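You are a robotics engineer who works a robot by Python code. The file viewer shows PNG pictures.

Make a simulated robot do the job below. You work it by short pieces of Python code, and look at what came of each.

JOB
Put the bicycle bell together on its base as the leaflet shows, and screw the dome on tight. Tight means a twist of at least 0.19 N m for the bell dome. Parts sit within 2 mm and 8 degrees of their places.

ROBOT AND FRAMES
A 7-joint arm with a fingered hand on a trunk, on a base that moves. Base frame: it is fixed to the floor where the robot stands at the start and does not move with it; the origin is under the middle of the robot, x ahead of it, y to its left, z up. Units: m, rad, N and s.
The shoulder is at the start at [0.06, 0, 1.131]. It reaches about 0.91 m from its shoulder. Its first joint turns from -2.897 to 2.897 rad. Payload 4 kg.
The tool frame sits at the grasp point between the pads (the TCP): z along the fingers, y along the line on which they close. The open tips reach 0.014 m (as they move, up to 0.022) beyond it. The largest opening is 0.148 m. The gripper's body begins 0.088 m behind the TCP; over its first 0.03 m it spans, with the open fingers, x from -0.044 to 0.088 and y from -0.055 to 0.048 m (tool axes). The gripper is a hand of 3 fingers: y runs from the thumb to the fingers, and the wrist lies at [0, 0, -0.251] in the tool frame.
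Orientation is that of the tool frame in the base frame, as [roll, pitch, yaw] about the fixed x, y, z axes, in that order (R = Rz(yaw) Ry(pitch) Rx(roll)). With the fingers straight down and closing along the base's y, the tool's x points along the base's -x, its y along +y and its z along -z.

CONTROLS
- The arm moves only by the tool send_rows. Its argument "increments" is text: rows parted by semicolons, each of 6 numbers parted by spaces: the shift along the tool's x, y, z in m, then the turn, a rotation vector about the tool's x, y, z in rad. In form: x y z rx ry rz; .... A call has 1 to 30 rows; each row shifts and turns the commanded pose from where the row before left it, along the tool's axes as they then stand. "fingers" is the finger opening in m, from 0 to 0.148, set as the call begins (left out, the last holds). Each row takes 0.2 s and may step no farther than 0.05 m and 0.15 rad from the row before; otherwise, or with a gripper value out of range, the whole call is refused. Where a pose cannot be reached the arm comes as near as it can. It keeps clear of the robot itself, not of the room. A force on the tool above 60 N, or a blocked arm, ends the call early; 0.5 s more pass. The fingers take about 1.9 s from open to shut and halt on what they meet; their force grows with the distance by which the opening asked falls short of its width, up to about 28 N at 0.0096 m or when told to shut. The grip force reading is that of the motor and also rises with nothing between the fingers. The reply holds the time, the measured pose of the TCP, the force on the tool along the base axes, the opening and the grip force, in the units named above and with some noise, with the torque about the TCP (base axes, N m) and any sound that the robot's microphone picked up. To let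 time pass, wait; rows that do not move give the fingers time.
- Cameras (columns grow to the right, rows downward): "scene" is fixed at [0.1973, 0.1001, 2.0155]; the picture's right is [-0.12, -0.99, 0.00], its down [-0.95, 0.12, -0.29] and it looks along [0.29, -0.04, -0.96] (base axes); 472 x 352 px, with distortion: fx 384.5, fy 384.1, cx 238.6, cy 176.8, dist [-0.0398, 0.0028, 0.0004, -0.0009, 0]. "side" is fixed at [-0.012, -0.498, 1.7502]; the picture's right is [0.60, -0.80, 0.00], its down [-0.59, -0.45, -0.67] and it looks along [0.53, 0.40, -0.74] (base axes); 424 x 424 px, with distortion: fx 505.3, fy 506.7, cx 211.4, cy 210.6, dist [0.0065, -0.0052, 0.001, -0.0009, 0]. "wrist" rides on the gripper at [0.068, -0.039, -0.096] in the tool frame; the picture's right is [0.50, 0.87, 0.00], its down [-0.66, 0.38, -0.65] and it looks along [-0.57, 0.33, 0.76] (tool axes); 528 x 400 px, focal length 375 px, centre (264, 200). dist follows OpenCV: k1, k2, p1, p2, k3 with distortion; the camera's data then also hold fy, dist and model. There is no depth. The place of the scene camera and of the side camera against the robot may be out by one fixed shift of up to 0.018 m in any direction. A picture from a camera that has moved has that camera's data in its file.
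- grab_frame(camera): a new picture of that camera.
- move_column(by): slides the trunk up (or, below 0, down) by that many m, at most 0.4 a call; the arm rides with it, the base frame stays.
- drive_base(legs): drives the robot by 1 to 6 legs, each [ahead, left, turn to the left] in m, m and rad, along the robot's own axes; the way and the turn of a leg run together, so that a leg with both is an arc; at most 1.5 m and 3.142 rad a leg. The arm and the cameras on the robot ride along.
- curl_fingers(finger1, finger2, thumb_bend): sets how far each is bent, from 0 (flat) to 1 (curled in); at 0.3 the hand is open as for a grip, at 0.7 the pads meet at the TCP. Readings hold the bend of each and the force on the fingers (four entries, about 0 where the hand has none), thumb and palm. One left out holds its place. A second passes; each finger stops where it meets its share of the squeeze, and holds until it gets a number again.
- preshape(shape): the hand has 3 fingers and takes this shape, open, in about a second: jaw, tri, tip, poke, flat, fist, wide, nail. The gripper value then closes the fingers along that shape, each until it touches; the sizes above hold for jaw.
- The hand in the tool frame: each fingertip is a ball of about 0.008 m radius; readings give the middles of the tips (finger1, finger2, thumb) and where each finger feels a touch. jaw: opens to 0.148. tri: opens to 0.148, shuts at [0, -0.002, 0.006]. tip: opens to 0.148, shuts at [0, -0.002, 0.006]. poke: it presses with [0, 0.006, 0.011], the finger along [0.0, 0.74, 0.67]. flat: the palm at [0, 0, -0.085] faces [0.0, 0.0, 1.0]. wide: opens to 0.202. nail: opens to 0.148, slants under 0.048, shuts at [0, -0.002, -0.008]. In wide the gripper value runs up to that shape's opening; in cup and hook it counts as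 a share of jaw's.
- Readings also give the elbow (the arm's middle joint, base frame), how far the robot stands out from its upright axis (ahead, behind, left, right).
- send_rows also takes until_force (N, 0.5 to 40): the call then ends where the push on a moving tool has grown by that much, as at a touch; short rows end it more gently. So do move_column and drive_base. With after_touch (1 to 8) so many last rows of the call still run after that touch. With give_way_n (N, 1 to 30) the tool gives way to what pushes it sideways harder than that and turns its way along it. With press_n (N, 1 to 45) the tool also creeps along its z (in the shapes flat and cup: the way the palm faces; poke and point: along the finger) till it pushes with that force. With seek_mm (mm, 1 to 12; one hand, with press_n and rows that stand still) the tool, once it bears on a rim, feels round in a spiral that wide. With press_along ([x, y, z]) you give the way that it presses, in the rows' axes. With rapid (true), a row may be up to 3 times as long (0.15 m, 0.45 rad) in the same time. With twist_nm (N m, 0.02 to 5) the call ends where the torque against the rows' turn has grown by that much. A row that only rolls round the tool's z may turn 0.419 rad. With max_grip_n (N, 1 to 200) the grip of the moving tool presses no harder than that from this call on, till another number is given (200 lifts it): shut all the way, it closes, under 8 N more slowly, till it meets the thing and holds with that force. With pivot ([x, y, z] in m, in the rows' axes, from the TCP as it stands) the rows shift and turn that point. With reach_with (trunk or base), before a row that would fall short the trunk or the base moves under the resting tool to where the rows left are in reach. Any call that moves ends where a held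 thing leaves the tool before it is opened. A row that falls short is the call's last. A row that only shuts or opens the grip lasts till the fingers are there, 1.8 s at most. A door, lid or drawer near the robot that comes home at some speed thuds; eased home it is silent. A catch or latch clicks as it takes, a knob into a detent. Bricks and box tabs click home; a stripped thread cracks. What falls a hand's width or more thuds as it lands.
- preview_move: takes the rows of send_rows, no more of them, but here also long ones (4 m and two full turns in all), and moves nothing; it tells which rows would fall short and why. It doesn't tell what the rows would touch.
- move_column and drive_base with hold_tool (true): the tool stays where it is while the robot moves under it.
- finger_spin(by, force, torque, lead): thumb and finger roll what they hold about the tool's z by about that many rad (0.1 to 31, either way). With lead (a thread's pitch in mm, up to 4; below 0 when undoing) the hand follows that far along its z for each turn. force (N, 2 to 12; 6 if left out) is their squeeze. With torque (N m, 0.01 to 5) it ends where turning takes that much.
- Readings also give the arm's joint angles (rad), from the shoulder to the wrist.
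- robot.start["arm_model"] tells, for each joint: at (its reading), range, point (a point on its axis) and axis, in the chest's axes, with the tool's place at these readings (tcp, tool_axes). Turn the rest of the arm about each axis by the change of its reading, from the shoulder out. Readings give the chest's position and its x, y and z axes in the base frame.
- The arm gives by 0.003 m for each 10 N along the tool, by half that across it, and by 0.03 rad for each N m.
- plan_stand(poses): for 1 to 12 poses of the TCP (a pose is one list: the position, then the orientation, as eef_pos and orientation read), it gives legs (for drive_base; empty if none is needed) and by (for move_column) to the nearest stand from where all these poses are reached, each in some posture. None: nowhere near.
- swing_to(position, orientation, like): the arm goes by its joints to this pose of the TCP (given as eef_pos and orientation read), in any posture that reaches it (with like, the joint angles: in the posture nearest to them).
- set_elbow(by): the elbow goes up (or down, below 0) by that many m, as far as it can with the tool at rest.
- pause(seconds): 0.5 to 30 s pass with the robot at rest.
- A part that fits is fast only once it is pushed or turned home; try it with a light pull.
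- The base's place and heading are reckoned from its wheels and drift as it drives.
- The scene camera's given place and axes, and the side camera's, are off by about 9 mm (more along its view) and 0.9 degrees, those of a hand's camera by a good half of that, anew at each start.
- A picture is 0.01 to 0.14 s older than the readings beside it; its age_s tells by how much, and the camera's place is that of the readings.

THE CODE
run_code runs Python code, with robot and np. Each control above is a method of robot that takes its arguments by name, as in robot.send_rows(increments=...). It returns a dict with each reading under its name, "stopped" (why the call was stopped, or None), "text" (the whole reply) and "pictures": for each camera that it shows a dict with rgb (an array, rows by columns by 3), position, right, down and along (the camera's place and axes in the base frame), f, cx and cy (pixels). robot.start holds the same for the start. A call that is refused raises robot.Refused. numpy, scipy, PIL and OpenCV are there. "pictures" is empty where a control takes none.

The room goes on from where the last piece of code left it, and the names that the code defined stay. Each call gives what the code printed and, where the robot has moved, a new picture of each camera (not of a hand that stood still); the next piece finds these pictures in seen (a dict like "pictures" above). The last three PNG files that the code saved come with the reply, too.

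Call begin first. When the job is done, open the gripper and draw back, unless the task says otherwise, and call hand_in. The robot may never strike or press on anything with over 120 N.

Request:
begin()

```text
The code runs in /workdir/runs/start0.
time: 0.0
eef_pos: [0.1743, -0.2737, 1.227]
orientation: [3.14, 0.001, 3.14]
ft_force: [-0.8, -0.1, -1.0]
ft_torque: [0.0, -0.02, 0.0]
finger_gap: 0.148
finger_force: 0.2
shape: jaw
bend: [0.3, 0.3, 0.3]
finger forces: [0.1, 0.0, 0.0, 0.1, 0.0, 0.0]
fingertips: [[0.0715, 0.0417, 0.0061], [-0.0712, 0.0411, 0.0055], [0.0, -0.0818, 0.0063]]
joint angles: [0.103, -0.323, -0.817, 1.841, -0.234, 1.527, -2.454]
elbow: [-0.0292, -0.0171, 1.4582]
trunk travel left (down, up): [-0.566, 0.024]
robot x, y, heading: [0.0, 0.0044, -0.001]
stands out: [0.261, 0.285, 0.326, 0.365]
chest position: [-0.0008, 0.0006, 1.131]
chest axes: [[1.0, 0.0, 0.0001], [0.0, 1.0, 0.0], [-0.0001, 0.0, 1.0]]
at 0 s; pictures: scene, wrist, side
```

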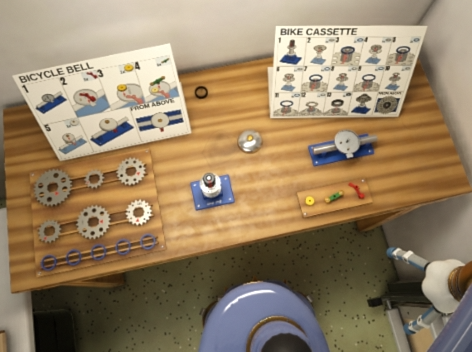

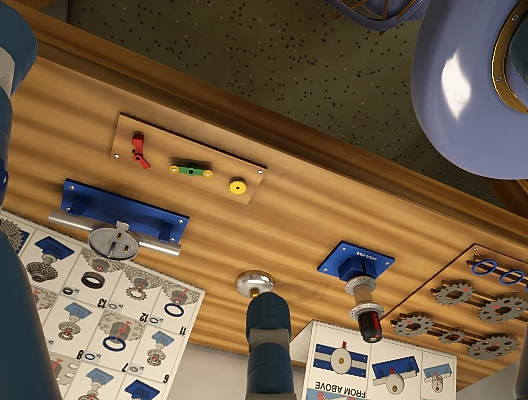

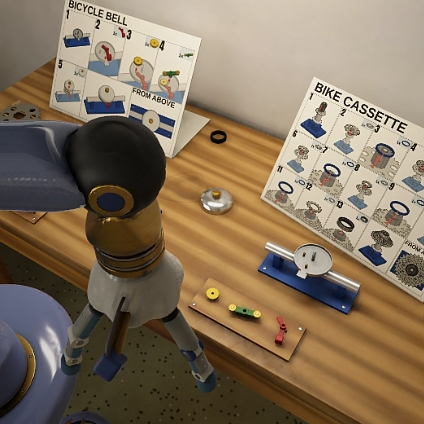

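```python
from PIL import Image
import cv2, time
st=robot.start
print(st.keys())
for k,p in st['pictures'].items():
    print(k,{a:(b if a!='rgb' else b.shape) for a,b in p.items()})
print(st['arm_model'])
def up(rgb,box,s,name):
    im=Image.fromarray(rgb).crop(box)
    im=im.resize((int(im.width*s),int(im.height*s)),Image.LANCZOS); im.save(name)
P=st['pictures']
up(P['scene']['rgb'],(0,30,210,170),5,'a.png')
up(P['side']['rgb'],(40,0,220,170),6,'b.png')
up(P['side']['rgb'],(170,170,380,380),5,'c.png')
```

```text
dict_keys(['stopped', 'text', 'time', 'eef_pos', 'orientation', 'ft_force', 'ft_torque', 'finger_gap', 'finger_force', 'shape', 'bend', 'finger forces', 'fingertips', 'joint angles', 'elbow', 'trunk travel left (down, up)', 'robot x, y, heading', 'stands out', 'chest position', 'chest axes', 'pictures', 'arm_model'])
scene {'position': array([0.1973, 0.1001, 2.0155]), 'right': array([-0.1223, -0.9925,  0.    ]), 'down': array([-0.9504,  0.1171, -0.2881]), 'along': array([ 0.2859, -0.0352, -0.9576]), 'f': 384.5, 'cx': 238.6, 'cy': 176.8, 'fy': 384.1, 'dist': array([-0.0398,  0.0028,  0.0004, -0.0009,  0.    ]), 'model': 'radial', 'age_s': 0.036, 'rgb': (352, 472, 3)}
wrist {'position': array([ 0.1054, -0.3138,  1.325 ]), 'right': array([-0.5007,  0.8657, -0.0014]), 'down': array([0.6536, 0.3791, 0.655 ]), 'along': array([ 0.5676,  0.327 , -0.7556]), 'f': 374.6, 'cx': 264.0, 'cy': 200.0, 'age_s': 0.054, 'rgb': (400, 528, 3)}
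side {'position': array([-0.012 , -0.498 ,  1.7502]), 'right': array([ 0.6034, -0.7975,  0.    ]), 'down': array([-0.5936, -0.4492, -0.6677]), 'along': array([ 0.5325,  0.4029, -0.7444]), 'f': 505.3, 'cx': 211.4, 'cy': 210.6, 'fy': 506.7, 'dist': array([ 0.0065, -0.0052,  0.001 , -0.0009,  0.    ]), 'model': 'radial', 'age_s': 0.054, 'rgb': (424, 424, 3)}
{'at': [0.1028, -0.32254, -0.81716, 1.84115, -0.23335, 1.52664, -2.45376], 'range': [[-2.86234, 2.86234], [-1.46608, 2.05949], [-2.56563, 2.56563], [0.03491, 2.56563], [-2.86234, 2.86234], [-2.00713, 2.00713], [-3.00197, 3.00197]], 'point': [[0.0601, 0.0, -0.1617], [0.0601, 0.0, 0.0002], [0.0282, 0.0033, 0.096], [-0.0252, -0.018, 0.3274], [0.0349, -0.1044, 0.3583], [0.1743, -0.2742, 0.3485], [0.1743, -0.2742, 0.2785]], 'axis': [[-0.0001, 0.0, -1.0], [0.1027, 0.9947, 0.0], [-0.3153, 0.0325, 0.9484], [0.7582, 0.6097, 0.2311], [0.6342, -0.7719, -0.0442], [0.7727, 0.6348, 0.0001], [0.0, 0.0002, -1.0]], 'slides': [False, False, False, False, False, False, False], 'tcp': [0.1743, -0.2742, 0.0979], 'tool_axes': [[-1.0, 0.0001, 0.0], [0.0001, 1.0, 0.0002], [0.0, 0.0002, -1.0]]}
at 0 s; pictures: a.png, b.png, c.png
```

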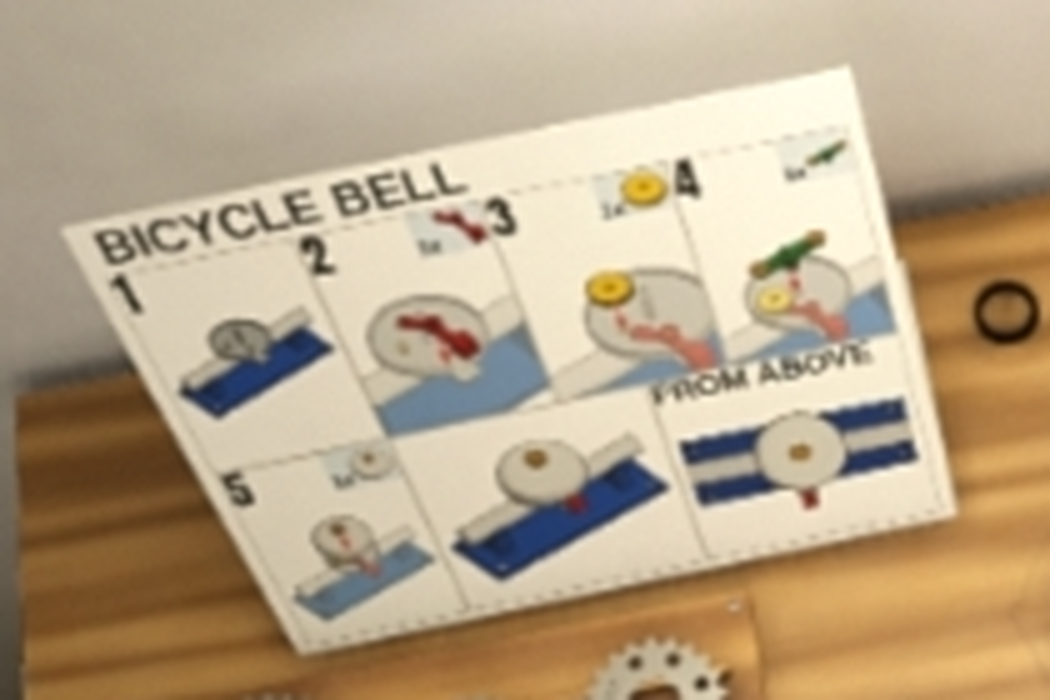

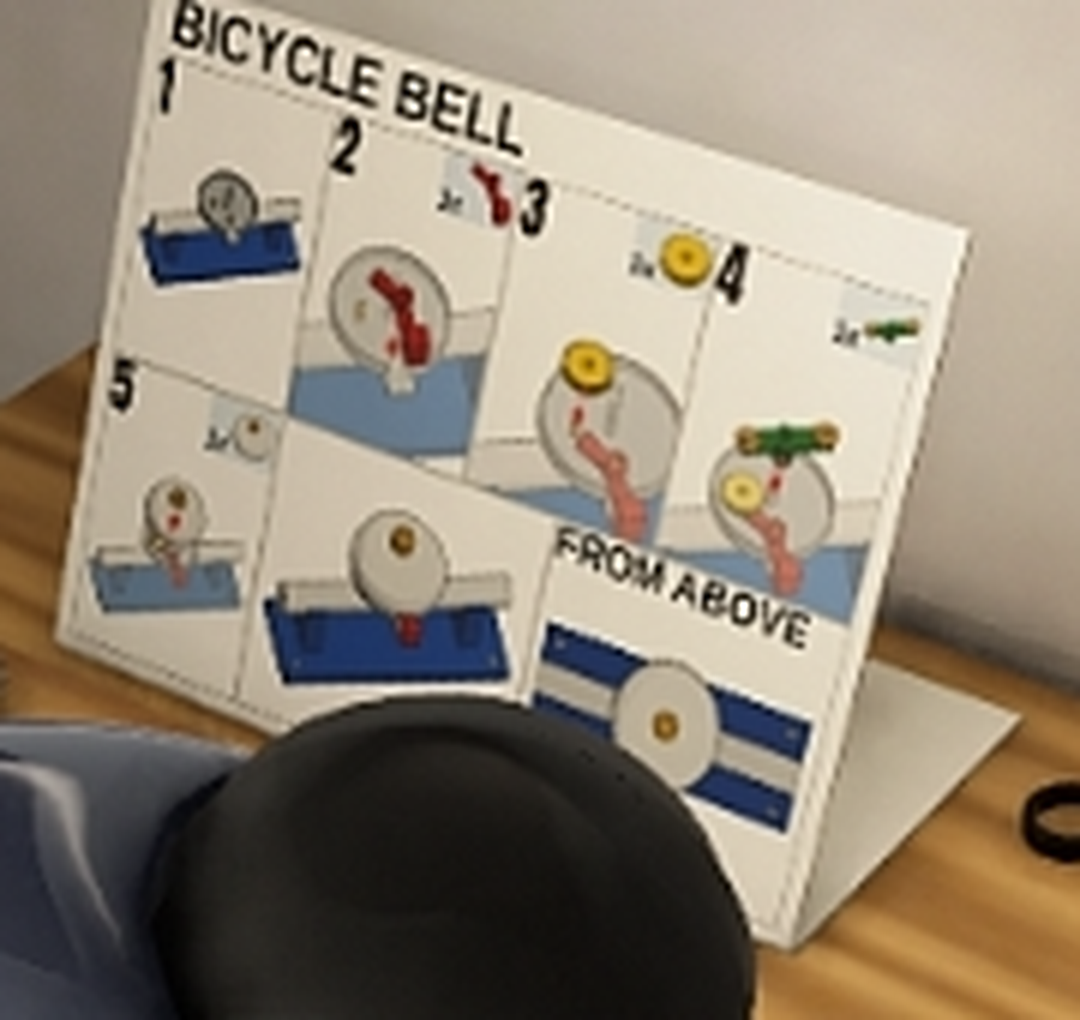

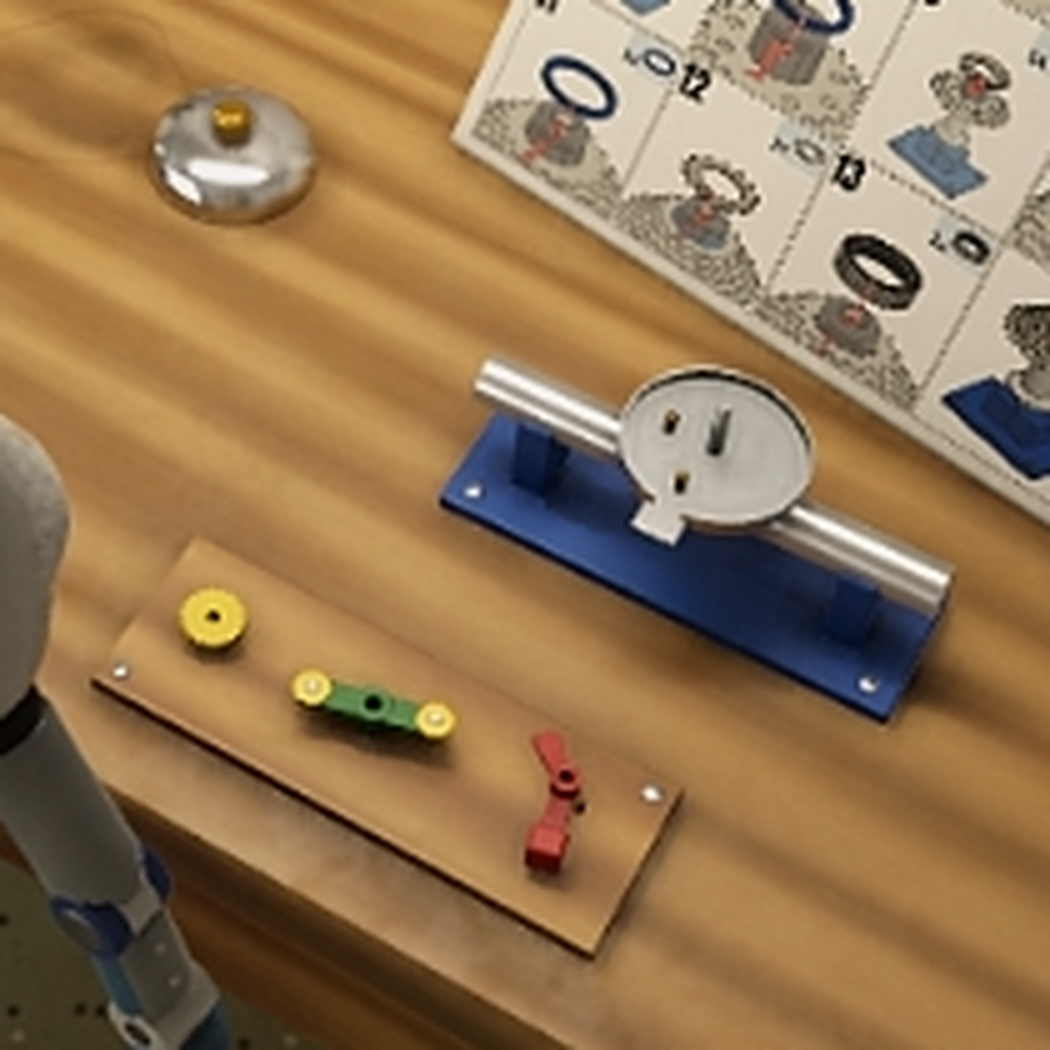

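```python
from scipy.spatial.transform import Rotation as Rot
def ray(p,u,v):
    fx=p['f']; fy=p.get('fy',fx)
    if 'dist' in p and p['dist'] is not None:
        K=np.array([[fx,0,p['cx']],[0,fy,p['cy']],[0,0,1.]])
        x,y=cv2.undistortPoints(np.array([[[u,v]]],float),K,np.array(p['dist'],float))[0,0]
    else:
        x,y=(u-p['cx'])/fx,(v-p['cy'])/fy
    d=np.array(p['along'])+x*np.array(p['right'])+y*np.array(p['down'])
    return np.array(p['position'],float),d/np.linalg.norm(d)
def proj(p,X):
    X=np.atleast_2d(X)-np.array(p['position'])
    c=np.stack([X@p['right'],X@p['down'],X@p['along']],1)
    fx=p['f']; fy=p.get('fy',fx)
    if 'dist' in p and p['dist'] is not None:
        K=np.array([[fx,0,p['cx']],[0,fy,p['cy']],[0,0,1.]])
        return cv2.projectPoints(c,np.zeros(3),np.zeros(3),K,np.array(p['dist'],float))[0][:,0]
    return np.stack([c[:,0]/c[:,2]*fx+p['cx'],c[:,1]/c[:,2]*fy+p['cy']],1)
def tri(rays):
    A=np.zeros((3,3));b=np.zeros(3)
    for o,d in rays:
        M=np.eye(3)-np.outer(d,d);A+=M;b+=M@o
    X=np.linalg.solve(A,b)
    return X,[float(np.linalg.norm(np.cross(X-o,d))) for o,d in rays]
def onz(p,u,v,z):
    o,d=ray(p,u,v); return o+d*(z-o[2])/d[2]
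np.set_printoptions(precision=4,suppress=True,linewidth=160)
F={'gear':((310,201),(237.5,185.5),(212.6,293.4)),
'striker':((334,196.5),(191,168),(244.8,310.6)),
'lever':((355,190),(138,150),(283,325)),
'dome':((249.5,138),(255,292),(216.2,193.5)),
'base':((347,141),(114,241),(313.4,259)),
}
for k,(a,b,c) in F.items():
    print(k,*tri([ray(P['scene'],*a),ray(P['wrist'],*b),ray(P['side'],*c)]))
for nm,a,c in [('bell leaflet TL',(12,75),(66,0)),('TR',(170,43),(201,38.5)),('BR',(191,133),(172,158)),('cass TL',(275,26),(315,78)),('cass BL',(271,117),(261,197))]:
    print(nm,*tri([ray(P['scene'],*a),ray(P['side'],*c)]))
up(P['wrist']['rgb'],(40,100,300,300),4,'a.png')
up(P['scene']['rgb'],(220,100,400,235),6,'b.png')
```

```text
gear [ 0.4439 -0.1576  0.8589] [0.007866923730555421, 0.008721341127342828, 0.001652545508843074]
striker [ 0.4481 -0.2345  0.8618] [0.00841968323273994, 0.008767268824665707, 0.002168059658512026]
lever [ 0.4654 -0.3111  0.8536] [0.01323102462459075, 0.011199939198611005, 0.00683665576505542]
dome [0.6717 0.0019 0.8651] [0.007049528497334432, 0.009002671198096238, 0.002980856561524737]
base [ 0.6035 -0.2937  0.9157] [0.00743175958257287, 0.00767280454671999, 0.0016747346959301902]
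bell leaflet TL [0.8404 0.6523 1.094 ] [0.0009739863289849176, 0.0009739863289844242]
TR [0.8751 0.2066 1.1124] [0.0017906198880368502, 0.0017906198880370226]
BR [0.7219 0.1931 0.8394] [0.003817624169233491, 0.0038176241692337172]
cass TL [ 0.9036 -0.0926  1.104 ] [0.003649791812990649, 0.0036497918129907592]
cass BL [ 0.7436 -0.0773  0.8438] [0.002304762357278564, 0.002304762357278749]
at 0 s; pictures: a.png, b.png
```

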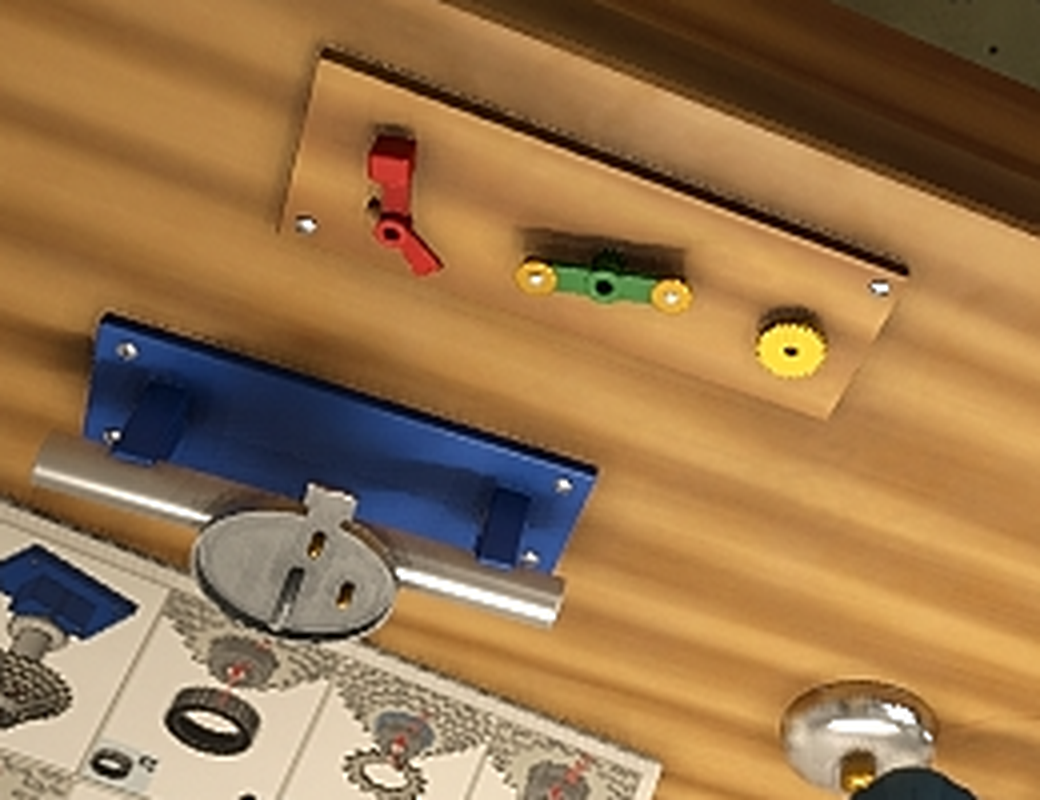

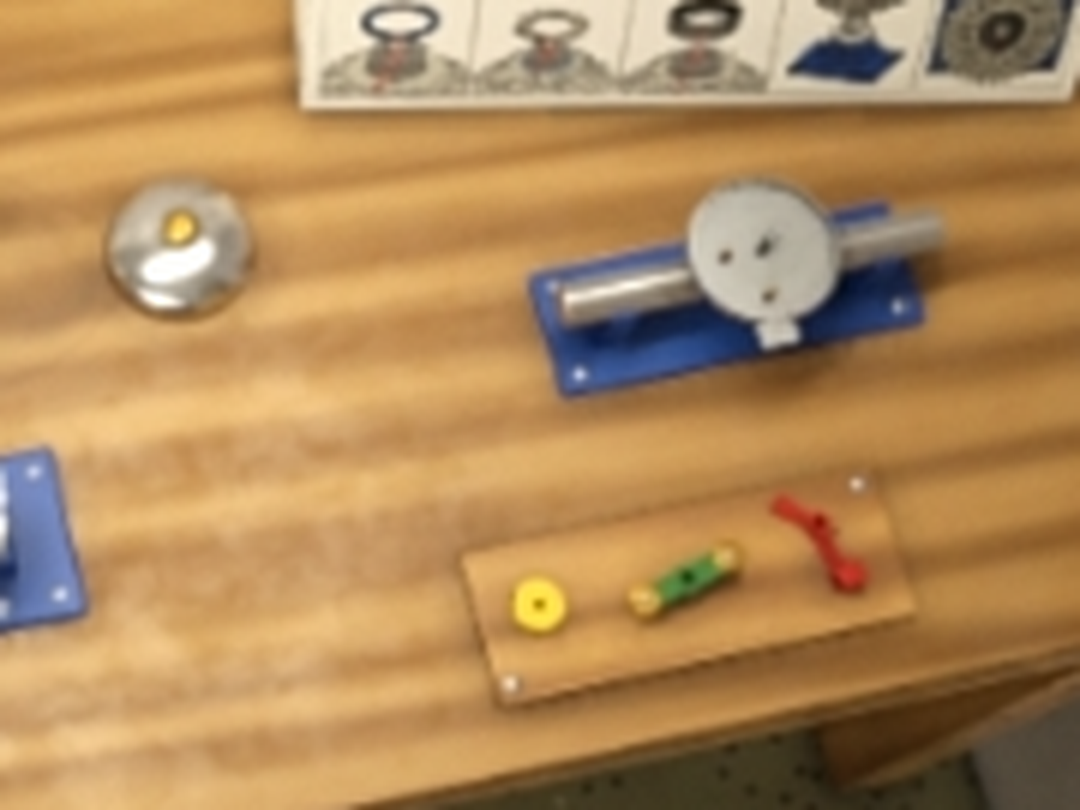

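```python
S={'last':st}
LOG=[]
def Rm(r): return Rot.from_euler('xyz',r['orientation']).as_matrix()
def pose():
    r=S['last']; return np.array(r['eef_pos'],float),Rm(r)
def brief(r):
    print('t',r['time'],'pos',np.array(r['eef_pos']),'ori',np.array(r['orientation']),'F',r['ft_force'],'T',r['ft_torque'],'gap',r['finger_gap'],'grip',r['finger_force'],'stop',r['stopped'])
def call(fn,quiet=False,**k):
    r=getattr(robot,fn)(**k)
    if 'eef_pos' in r: S['last']=r
    if not quiet: brief(r)
    return r
def fmt(rows): return '; '.join(' '.join('%.6f'%v for v in row) for row in rows)
def rows_to(p0,R0,p1,R1,step=0.03,rstep=0.12):
    rv=Rot.from_matrix(R0.T@R1).as_rotvec()
    n=max(1,int(np.ceil(np.linalg.norm(p1-p0)/step)),int(np.ceil(np.linalg.norm(rv)/rstep)))
    rows=[];R=R0.copy();dR=Rot.from_rotvec(rv/n).as_matrix()
    for i in range(n):
        rows.append(list(R.T@((p1-p0)/n))+list(rv/n)); R=R@dR
    return rows
RD=np.diag([-1.,1,-1])
def Rz(a): return Rot.from_euler('z',a,degrees=True).as_matrix()
def Ry(a): return Rot.from_euler('y',a,degrees=True).as_matrix()
def Rx(a): return Rot.from_euler('x',a,degrees=True).as_matrix()
def down(a): return Rz(a)@RD
def goto(p,R=None,step=0.03,rstep=0.12,quiet=False,**k):
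    p0,R0=pose()
    if R is None: R=R0
    rows=rows_to(p0,R0,np.array(p,float),R,step,rstep)
    for i in range(0,len(rows),30):
        r=call('send_rows',quiet=quiet,increments=fmt(rows[i:i+30]),**k)
        if r['stopped']: break
    return r
def prev(p,R):
    p0,R0=pose()
    r=robot.preview_move(increments=fmt(rows_to(p0,R0,np.array(p,float),R,0.05,0.15)[:30]))
    print(r['text'])
p0,R0=pose(); w=P['wrist']
print(R0.T@(w['position']-p0),R0.T@w['right'],R0.T@w['down'],R0.T@w['along'])
Rl=Ry(-15)@down(-30)
cam=np.array([0.068,-0.039,-0.096]);
tp=np.array([0.50,0.40,1.22])-Rl@cam
print(tp,Rl@np.array([-.57,.33,.76]))
prev(tp,Rl)
```

```text
[ 0.0687 -0.0401 -0.0981] [0.5021 0.8649 0.0023] [-0.6537  0.3812 -0.6537] [-0.5663  0.3267  0.7567]
[0.6006 0.3998 1.1476] [ 0.8329  0.0008 -0.5636]
would fall short: row 17 (row 17: the arm is stretched; short by 0.011 m and 0.0 rad; no clear posture reaches the last pose from here; it does with the base 0.1 m ahead and 0.0 to the left; it does with the tool turned by [0.227, -0.122, 0.052] rad about the base axes; with reach_with the robot looks for a place from which the rows are in reach)
fingertips at the last pose, as now bent (base frame): [[0.561, 0.471, 1.131], [0.68, 0.4, 1.163], [0.561, 0.329, 1.131]]
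at 0 s; pictures: scene, wrist, side
```

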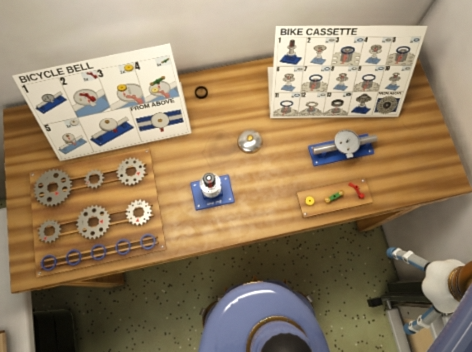

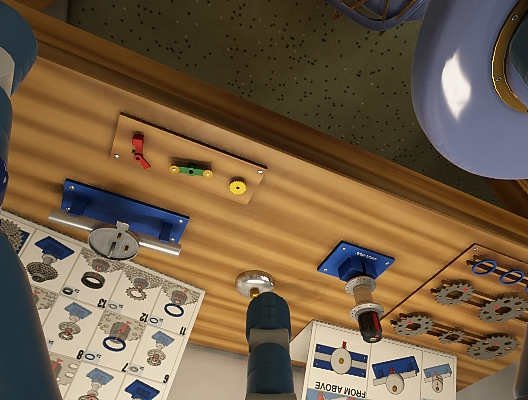

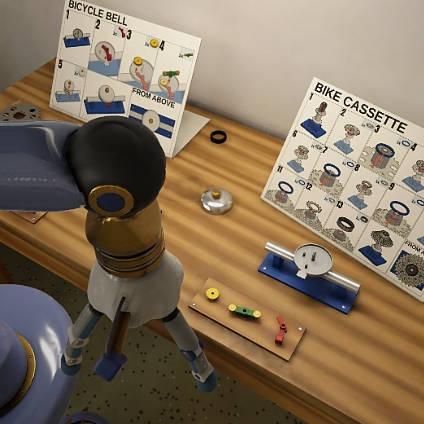

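```python
Rl=Ry(-25)@down(-30)
tp=np.array([0.47,0.38,1.17])-Rl@cam
print(tp,Rl@np.array([-.57,.33,.76]))
prev(tp,Rl)
r=goto([0.40,-0.1,1.2],Ry(-10)@down(-10))
r=goto(tp,Rl)
print(r['text'])
```

```text
[0.5816 0.3798 1.1161] [ 0.9181  0.0008 -0.4104]
every row is in reach
fingertips at the last pose, as now bent (base frame): [[0.546, 0.451, 1.093], [0.657, 0.38, 1.144], [0.546, 0.309, 1.093]]
t 2.5 pos [ 0.399  -0.0997  1.1997] ori [3.113 0.168 2.966] F [0.5, -0.6, 0.6] T [-0.03, -0.01, -0.03] gap 0.148 grip 0.0 stop None
t 6.6 pos [0.5851 0.3774 1.117 ] ori [2.922 0.379 2.575] F [-0.2, -0.4, -0.6] T [-0.01, -0.03, 0.04] gap 0.148 grip 0.0 stop None
time: 6.6
eef_pos: [0.5851, 0.3774, 1.117]
orientation: [2.922, 0.379, 2.575]
ft_force: [-0.2, -0.4, -0.6]
ft_torque: [-0.01, -0.03, 0.04]
finger_gap: 0.148
finger_force: 0.0
shape: jaw
bend: [0.3, 0.3, 0.3]
finger forces: [0.0, 0.1, 0.1, 0.0, 0.0, 0.0]
fingertips: [[0.0715, 0.0417, 0.0061], [-0.0712, 0.0411, 0.0055], [0.0, -0.0818, 0.0063]]
joint angles: [-0.696, 0.682, 0.075, 1.079, -0.391, 1.089, -0.168]
elbow: [0.2411, 0.1575, 1.3676]
joints allow a turn about the tool's z of: [3.665, -2.967]
trunk travel left (down, up): [-0.566, 0.024]
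robot x, y, heading: [0.0, 0.0044, -0.001]
stands out: [0.672, 0.285, 0.46, 0.261]
chest position: [-0.0006, 0.0005, 1.131]
chest axes: [[1.0, -0.0001, 0.0], [0.0001, 1.0, 0.0001], [0.0, -0.0001, 1.0]]
at 7 s; pictures: scene, wrist, side
```

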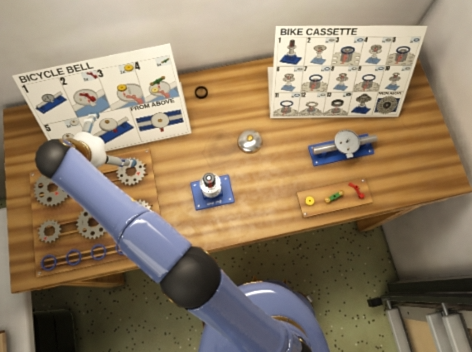

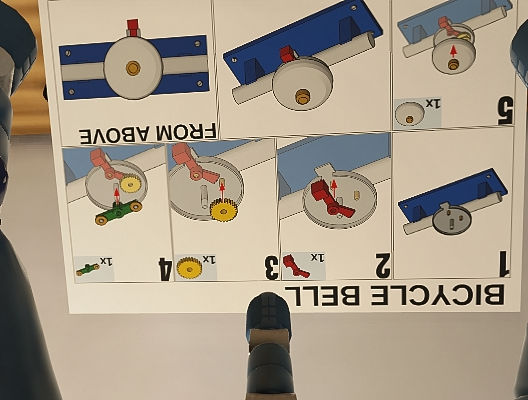

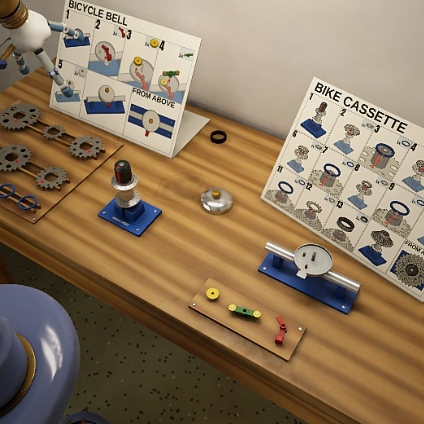

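```python
L=seen['wrist']['rgb'][::-1,::-1].copy()
up(L,(0,100,270,280),5,'a.png')
up(L,(240,100,480,280),5,'b.png')
up(L,(0,250,490,400),3,'c.png')
```

```text
at 7 s; pictures: a.png, b.png, c.png
```

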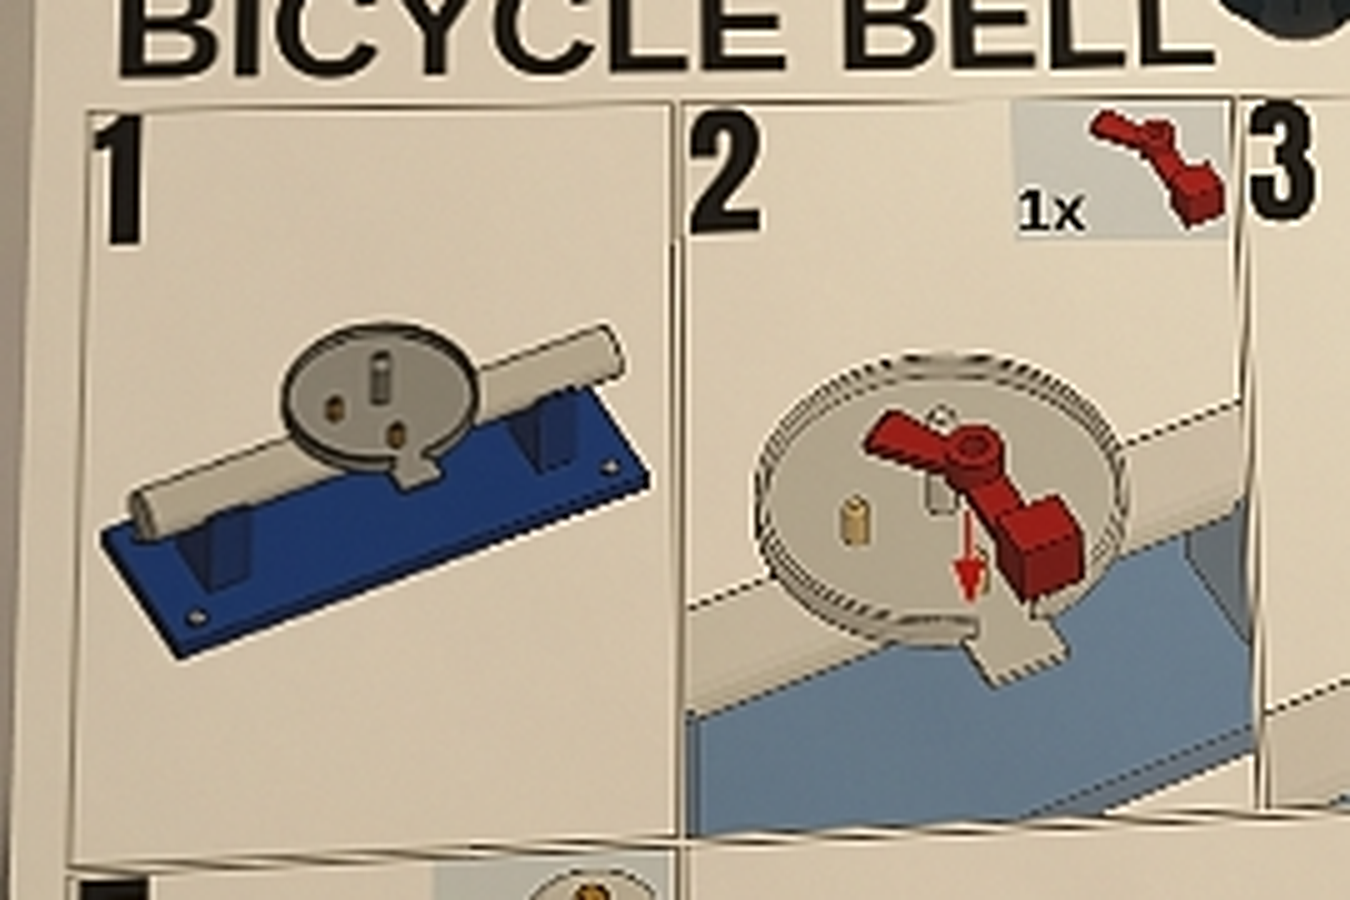

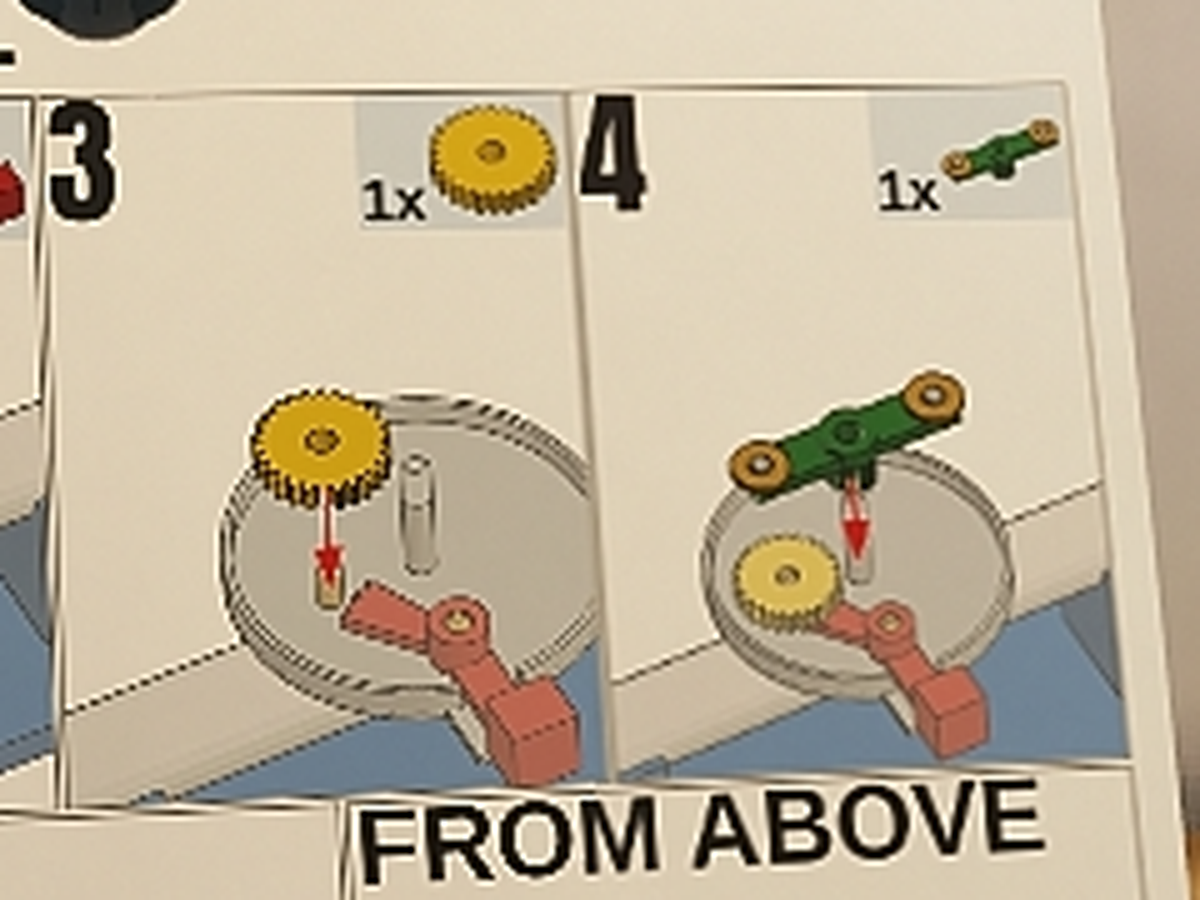

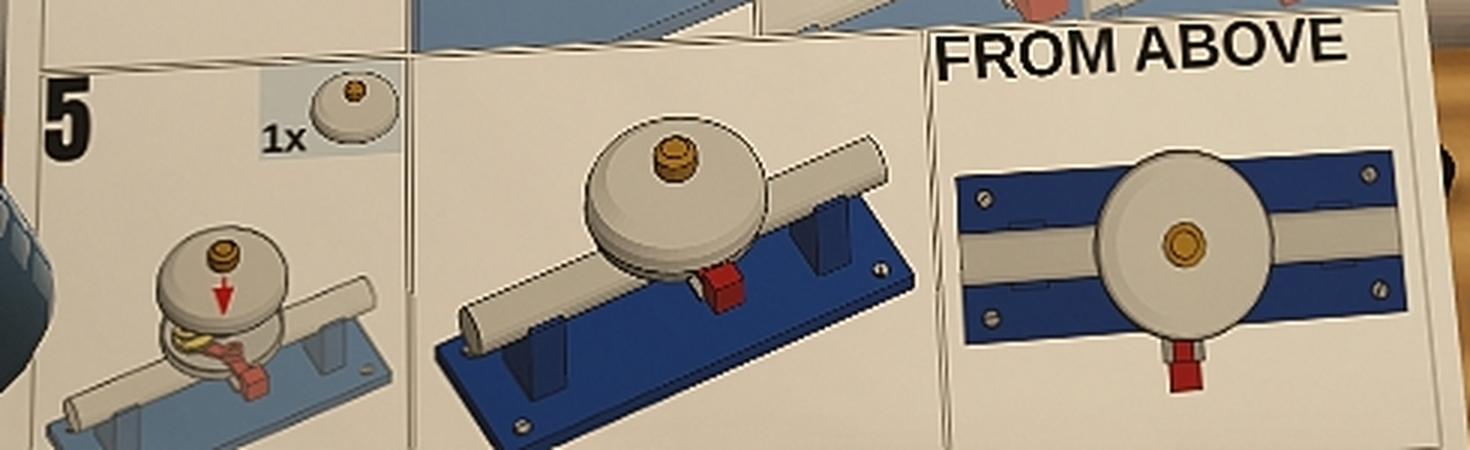

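```python
Rl=Ry(-28)@down(-30)
tp=np.array([0.585,0.35,1.12])-Rl@cam
print(tp)
prev(tp,Rl)
r=goto(tp,Rl)
pw=robot.grab_frame(camera='wrist')['pictures']['wrist']
L=pw['rgb'][::-1,::-1].copy()
up(L,(0,0,528,400),2.6,'a.png')
```

```text
[0.6993 0.3498 1.072 ]
every row is in reach
fingertips at the last pose, as now bent (base frame): [[0.664, 0.423, 1.049], [0.772, 0.352, 1.106], [0.664, 0.281, 1.047]]
t 8.1 pos [0.6977 0.3515 1.0716] ori [2.876 0.41  2.56 ] F [0.5, 0.3, 0.5] T [-0.01, 0.02, -0.03] gap 0.148 grip 0.0 stop None
at 8 s; pictures: scene, wrist, side, a.png
```

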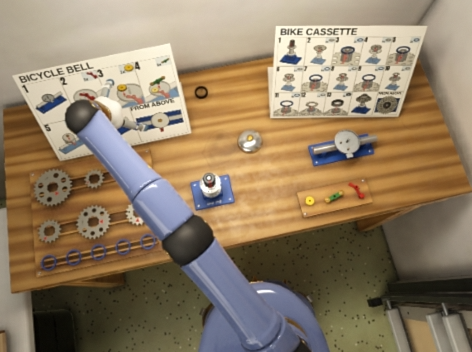

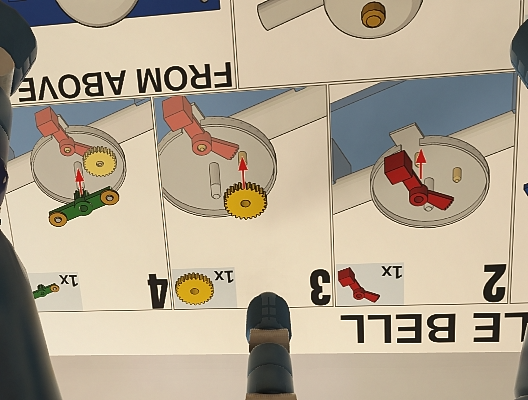

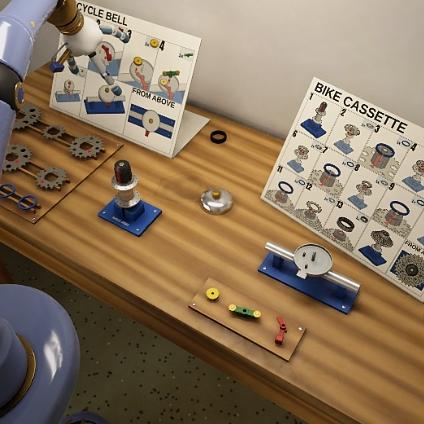

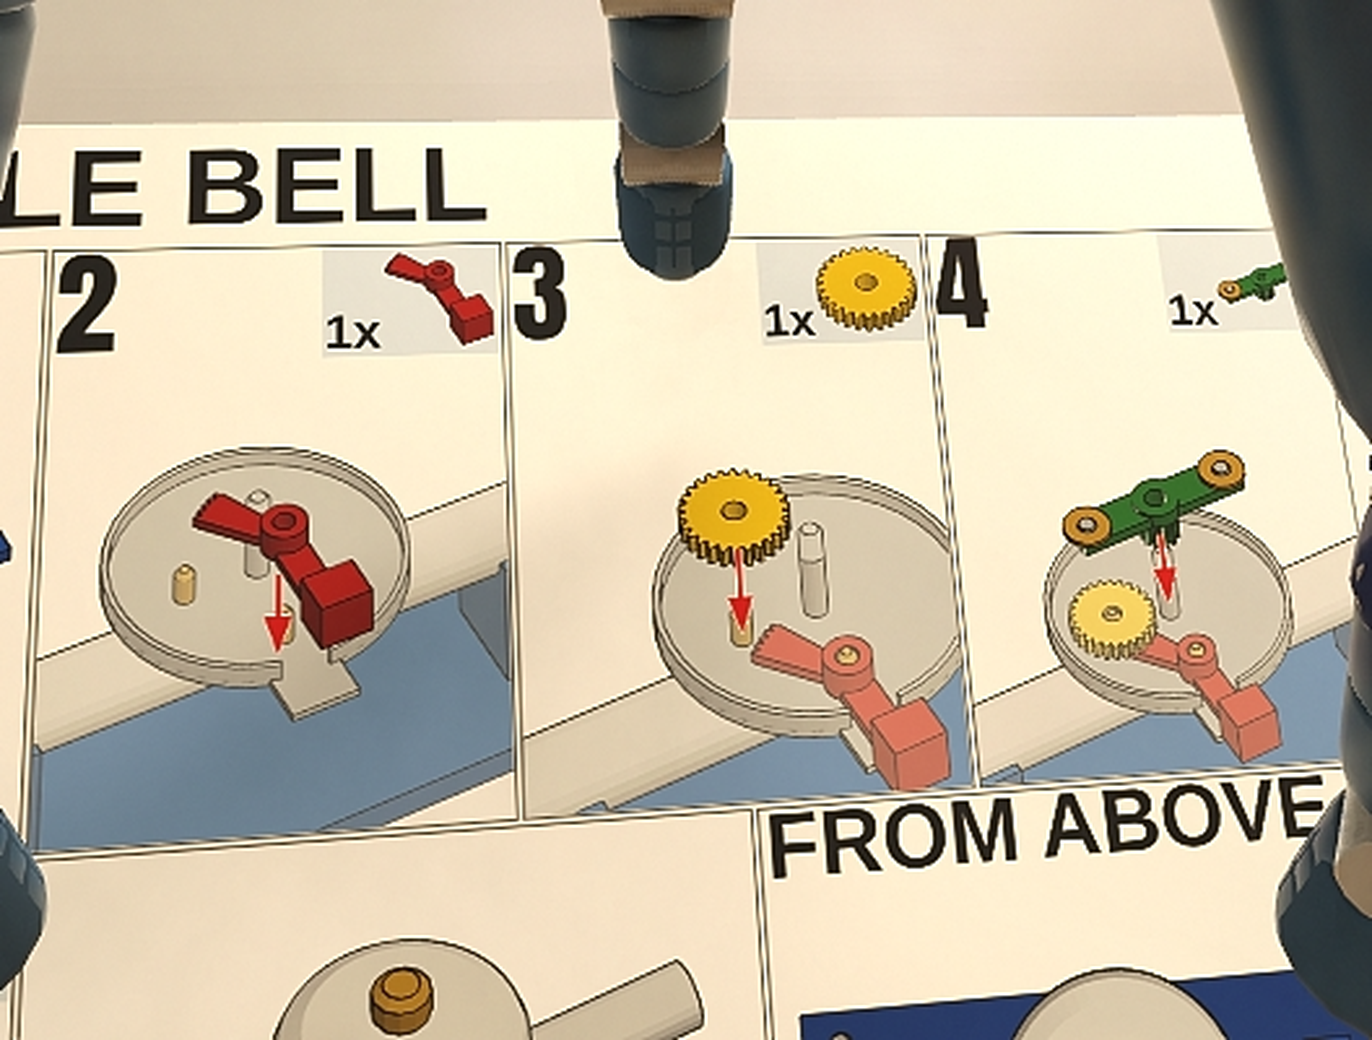

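```python
r=goto([0.50,0.25,1.17],Ry(-10)@down(-20))
r=goto([0.48,-0.2,1.12],down(0))
r=goto([0.52,-0.33,1.02],down(0))
V={}
def shot(name,cam='wrist',wait=0.5):
    if wait: call('pause',quiet=True,seconds=wait)
    r=robot.grab_frame(camera=cam); p=r['pictures'][cam]
    if 'eef_pos' in r: S['last']=r
    p=dict(p); p['tp'],p['tR']=pose(); V[name]=p; return p
p=shot('b0')
print(S['last']['text'])
up(p['rgb'],(0,0,528,400),2.5,'a.png')
```

```text
t 10.4 pos [0.4983 0.2516 1.168 ] ori [3.079 0.177 2.79 ] F [-0.8, -0.2, 0.1] T [-0.05, 0.04, -0.01] gap 0.148 grip 0.2 stop None
t 14.1 pos [ 0.4803 -0.2006  1.1195] ori [ 3.136 -0.004 -3.138] F [-0.7, 0.6, 0.1] T [0.01, 0.03, 0.02] gap 0.148 grip 0.1 stop None
t 15.8 pos [ 0.5183 -0.3298  1.0209] ori [ 3.141 -0.001  3.137] F [-0.4, 0.6, -1.0] T [-0.01, 0.01, 0.02] gap 0.148 grip 0.1 stop None
time: 16.3
eef_pos: [0.5185, -0.3299, 1.0207]
orientation: [-3.14, 0.001, 3.137]
ft_force: [0.4, -0.9, 0.5]
mean force: [-0.1, -0.19, 0.05]
ft_torque: [0.01, 0.0, -0.03]
finger_gap: 0.148
finger_force: 0.0
shape: jaw
bend: [0.3, 0.3, 0.3]
finger forces: [0.1, 0.0, 0.0, 0.0, 0.0, 0.0]
fingertips: [[0.0715, 0.0417, 0.0061], [-0.0712, 0.0411, 0.0055], [0.0, -0.0818, 0.0063]]
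joint angles: [0.574, 0.726, -0.086, 1.229, 0.059, 1.189, -2.225]
elbow: [0.2683, -0.1382, 1.3622]
trunk travel left (down, up): [-0.566, 0.024]
robot x, y, heading: [0.0, 0.0044, -0.001]
stands out: [0.601, 0.285, 0.326, 0.421]
chest position: [-0.0006, 0.0005, 1.131]
chest axes: [[1.0, 0.0, -0.0001], [0.0, 1.0, 0.0001], [0.0001, -0.0001, 1.0]]
at 16 s; pictures: scene, wrist, side, a.png
```

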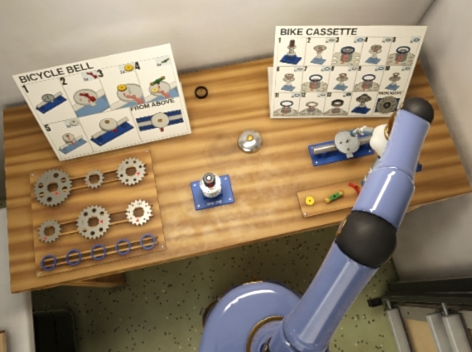

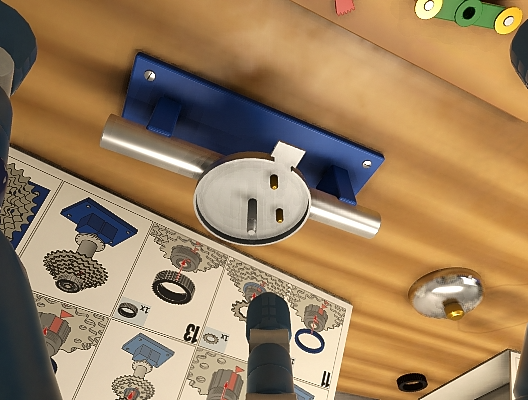

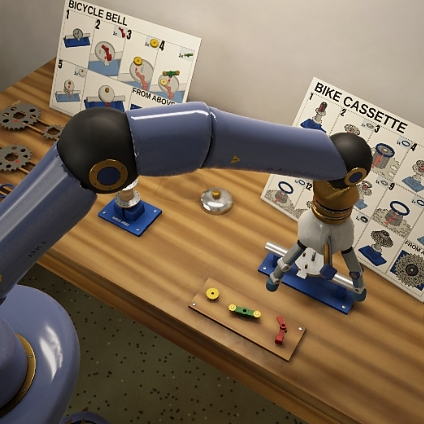

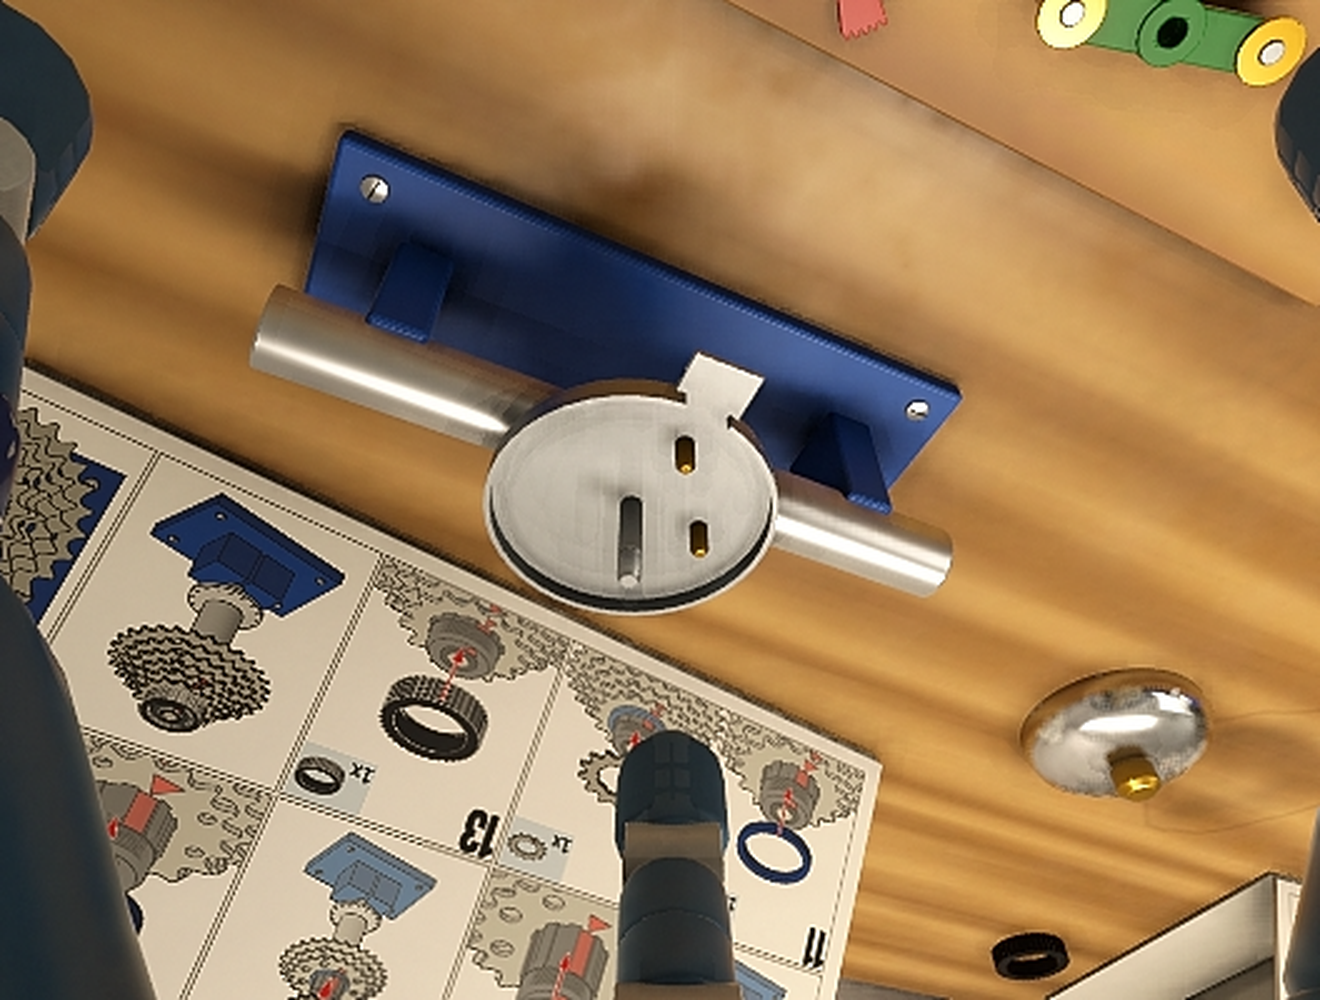

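```python
A=[]
for i in range(12):
    r=robot.grab_frame(camera='wrist'); p=r['pictures']['wrist']
    A.append(list(r['eef_pos'])+list(Rot.from_matrix(RD.T@Rm(r)).as_rotvec())+list(p['position'])+list(p['along'])+list(r['joint angles']))
A=np.array(A); print(A.mean(0)); print(A.std(0)*1000); print(r['time'],r.keys()); print(A[:4])
```

```text
Traceback (most recent call last):
  File "code8", line 5, in <module>
    A.append(list(r['eef_pos'])+list(Rot.from_matrix(RD.T@Rm(r)).as_rotvec())+list(p['position'])+list(p['along'])+list(r['joint angles']))
                  ~^^^^^^^^^^^
KeyError: 'eef_pos'
at 16 s; pictures: none, as the robot has not moved
```

```python
print(r.keys(), r['text'])
A=[]
for i in range(10):
    r=robot.pause(seconds=0.5); p=robot.grab_frame(camera='wrist')['pictures']['wrist']
    A.append(list(r['eef_pos'])+list(Rot.from_matrix(RD.T@Rm(r)).as_rotvec())+list(p['position'])+list(p['along'])+list(r['joint angles']))
A=np.array(A); print(A.mean(0)); print(A.std(0)*1000); print(r['time']); print(A[:4])
```

```text
dict_keys(['stopped', 'text', 'taken', 'pictures']) taken
[ 0.5185 -0.3298  1.0205  0.0016 -0.001   0.0046  0.45   -0.3689  1.1158  0.5691  0.3237 -0.7559  0.574   0.7276 -0.086   1.229   0.059   1.1874 -2.225 ]
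[0.04  0.03  0.08  0.    0.    0.    0.04  0.    0.08  0.    0.03  0.049 0.    0.8   0.    0.    0.    0.8   0.   ]
21.4
[[ 0.5184 -0.3298  1.0207  0.0016 -0.001   0.0046  0.4499 -0.3689  1.116   0.5691  0.3236 -0.7559  0.574   0.726  -0.086   1.229   0.059   1.189  -2.225 ]
 [ 0.5184 -0.3298  1.0207  0.0016 -0.001   0.0046  0.4499 -0.3689  1.116   0.5691  0.3237 -0.7559  0.574   0.726  -0.086   1.229   0.059   1.189  -2.225 ]
 [ 0.5185 -0.3298  1.0205  0.0016 -0.001   0.0046  0.45   -0.3689  1.1158  0.5691  0.3237 -0.756   0.574   0.728  -0.086   1.229   0.059   1.187  -2.225 ]
 [ 0.5185 -0.3298  1.0205  0.0016 -0.001   0.0046  0.45   -0.3689  1.1158  0.5691  0.3237 -0.7559  0.574   0.728  -0.086   1.229   0.059   1.187  -2.225 ]]
at 21 s; pictures: scene, wrist, side
```

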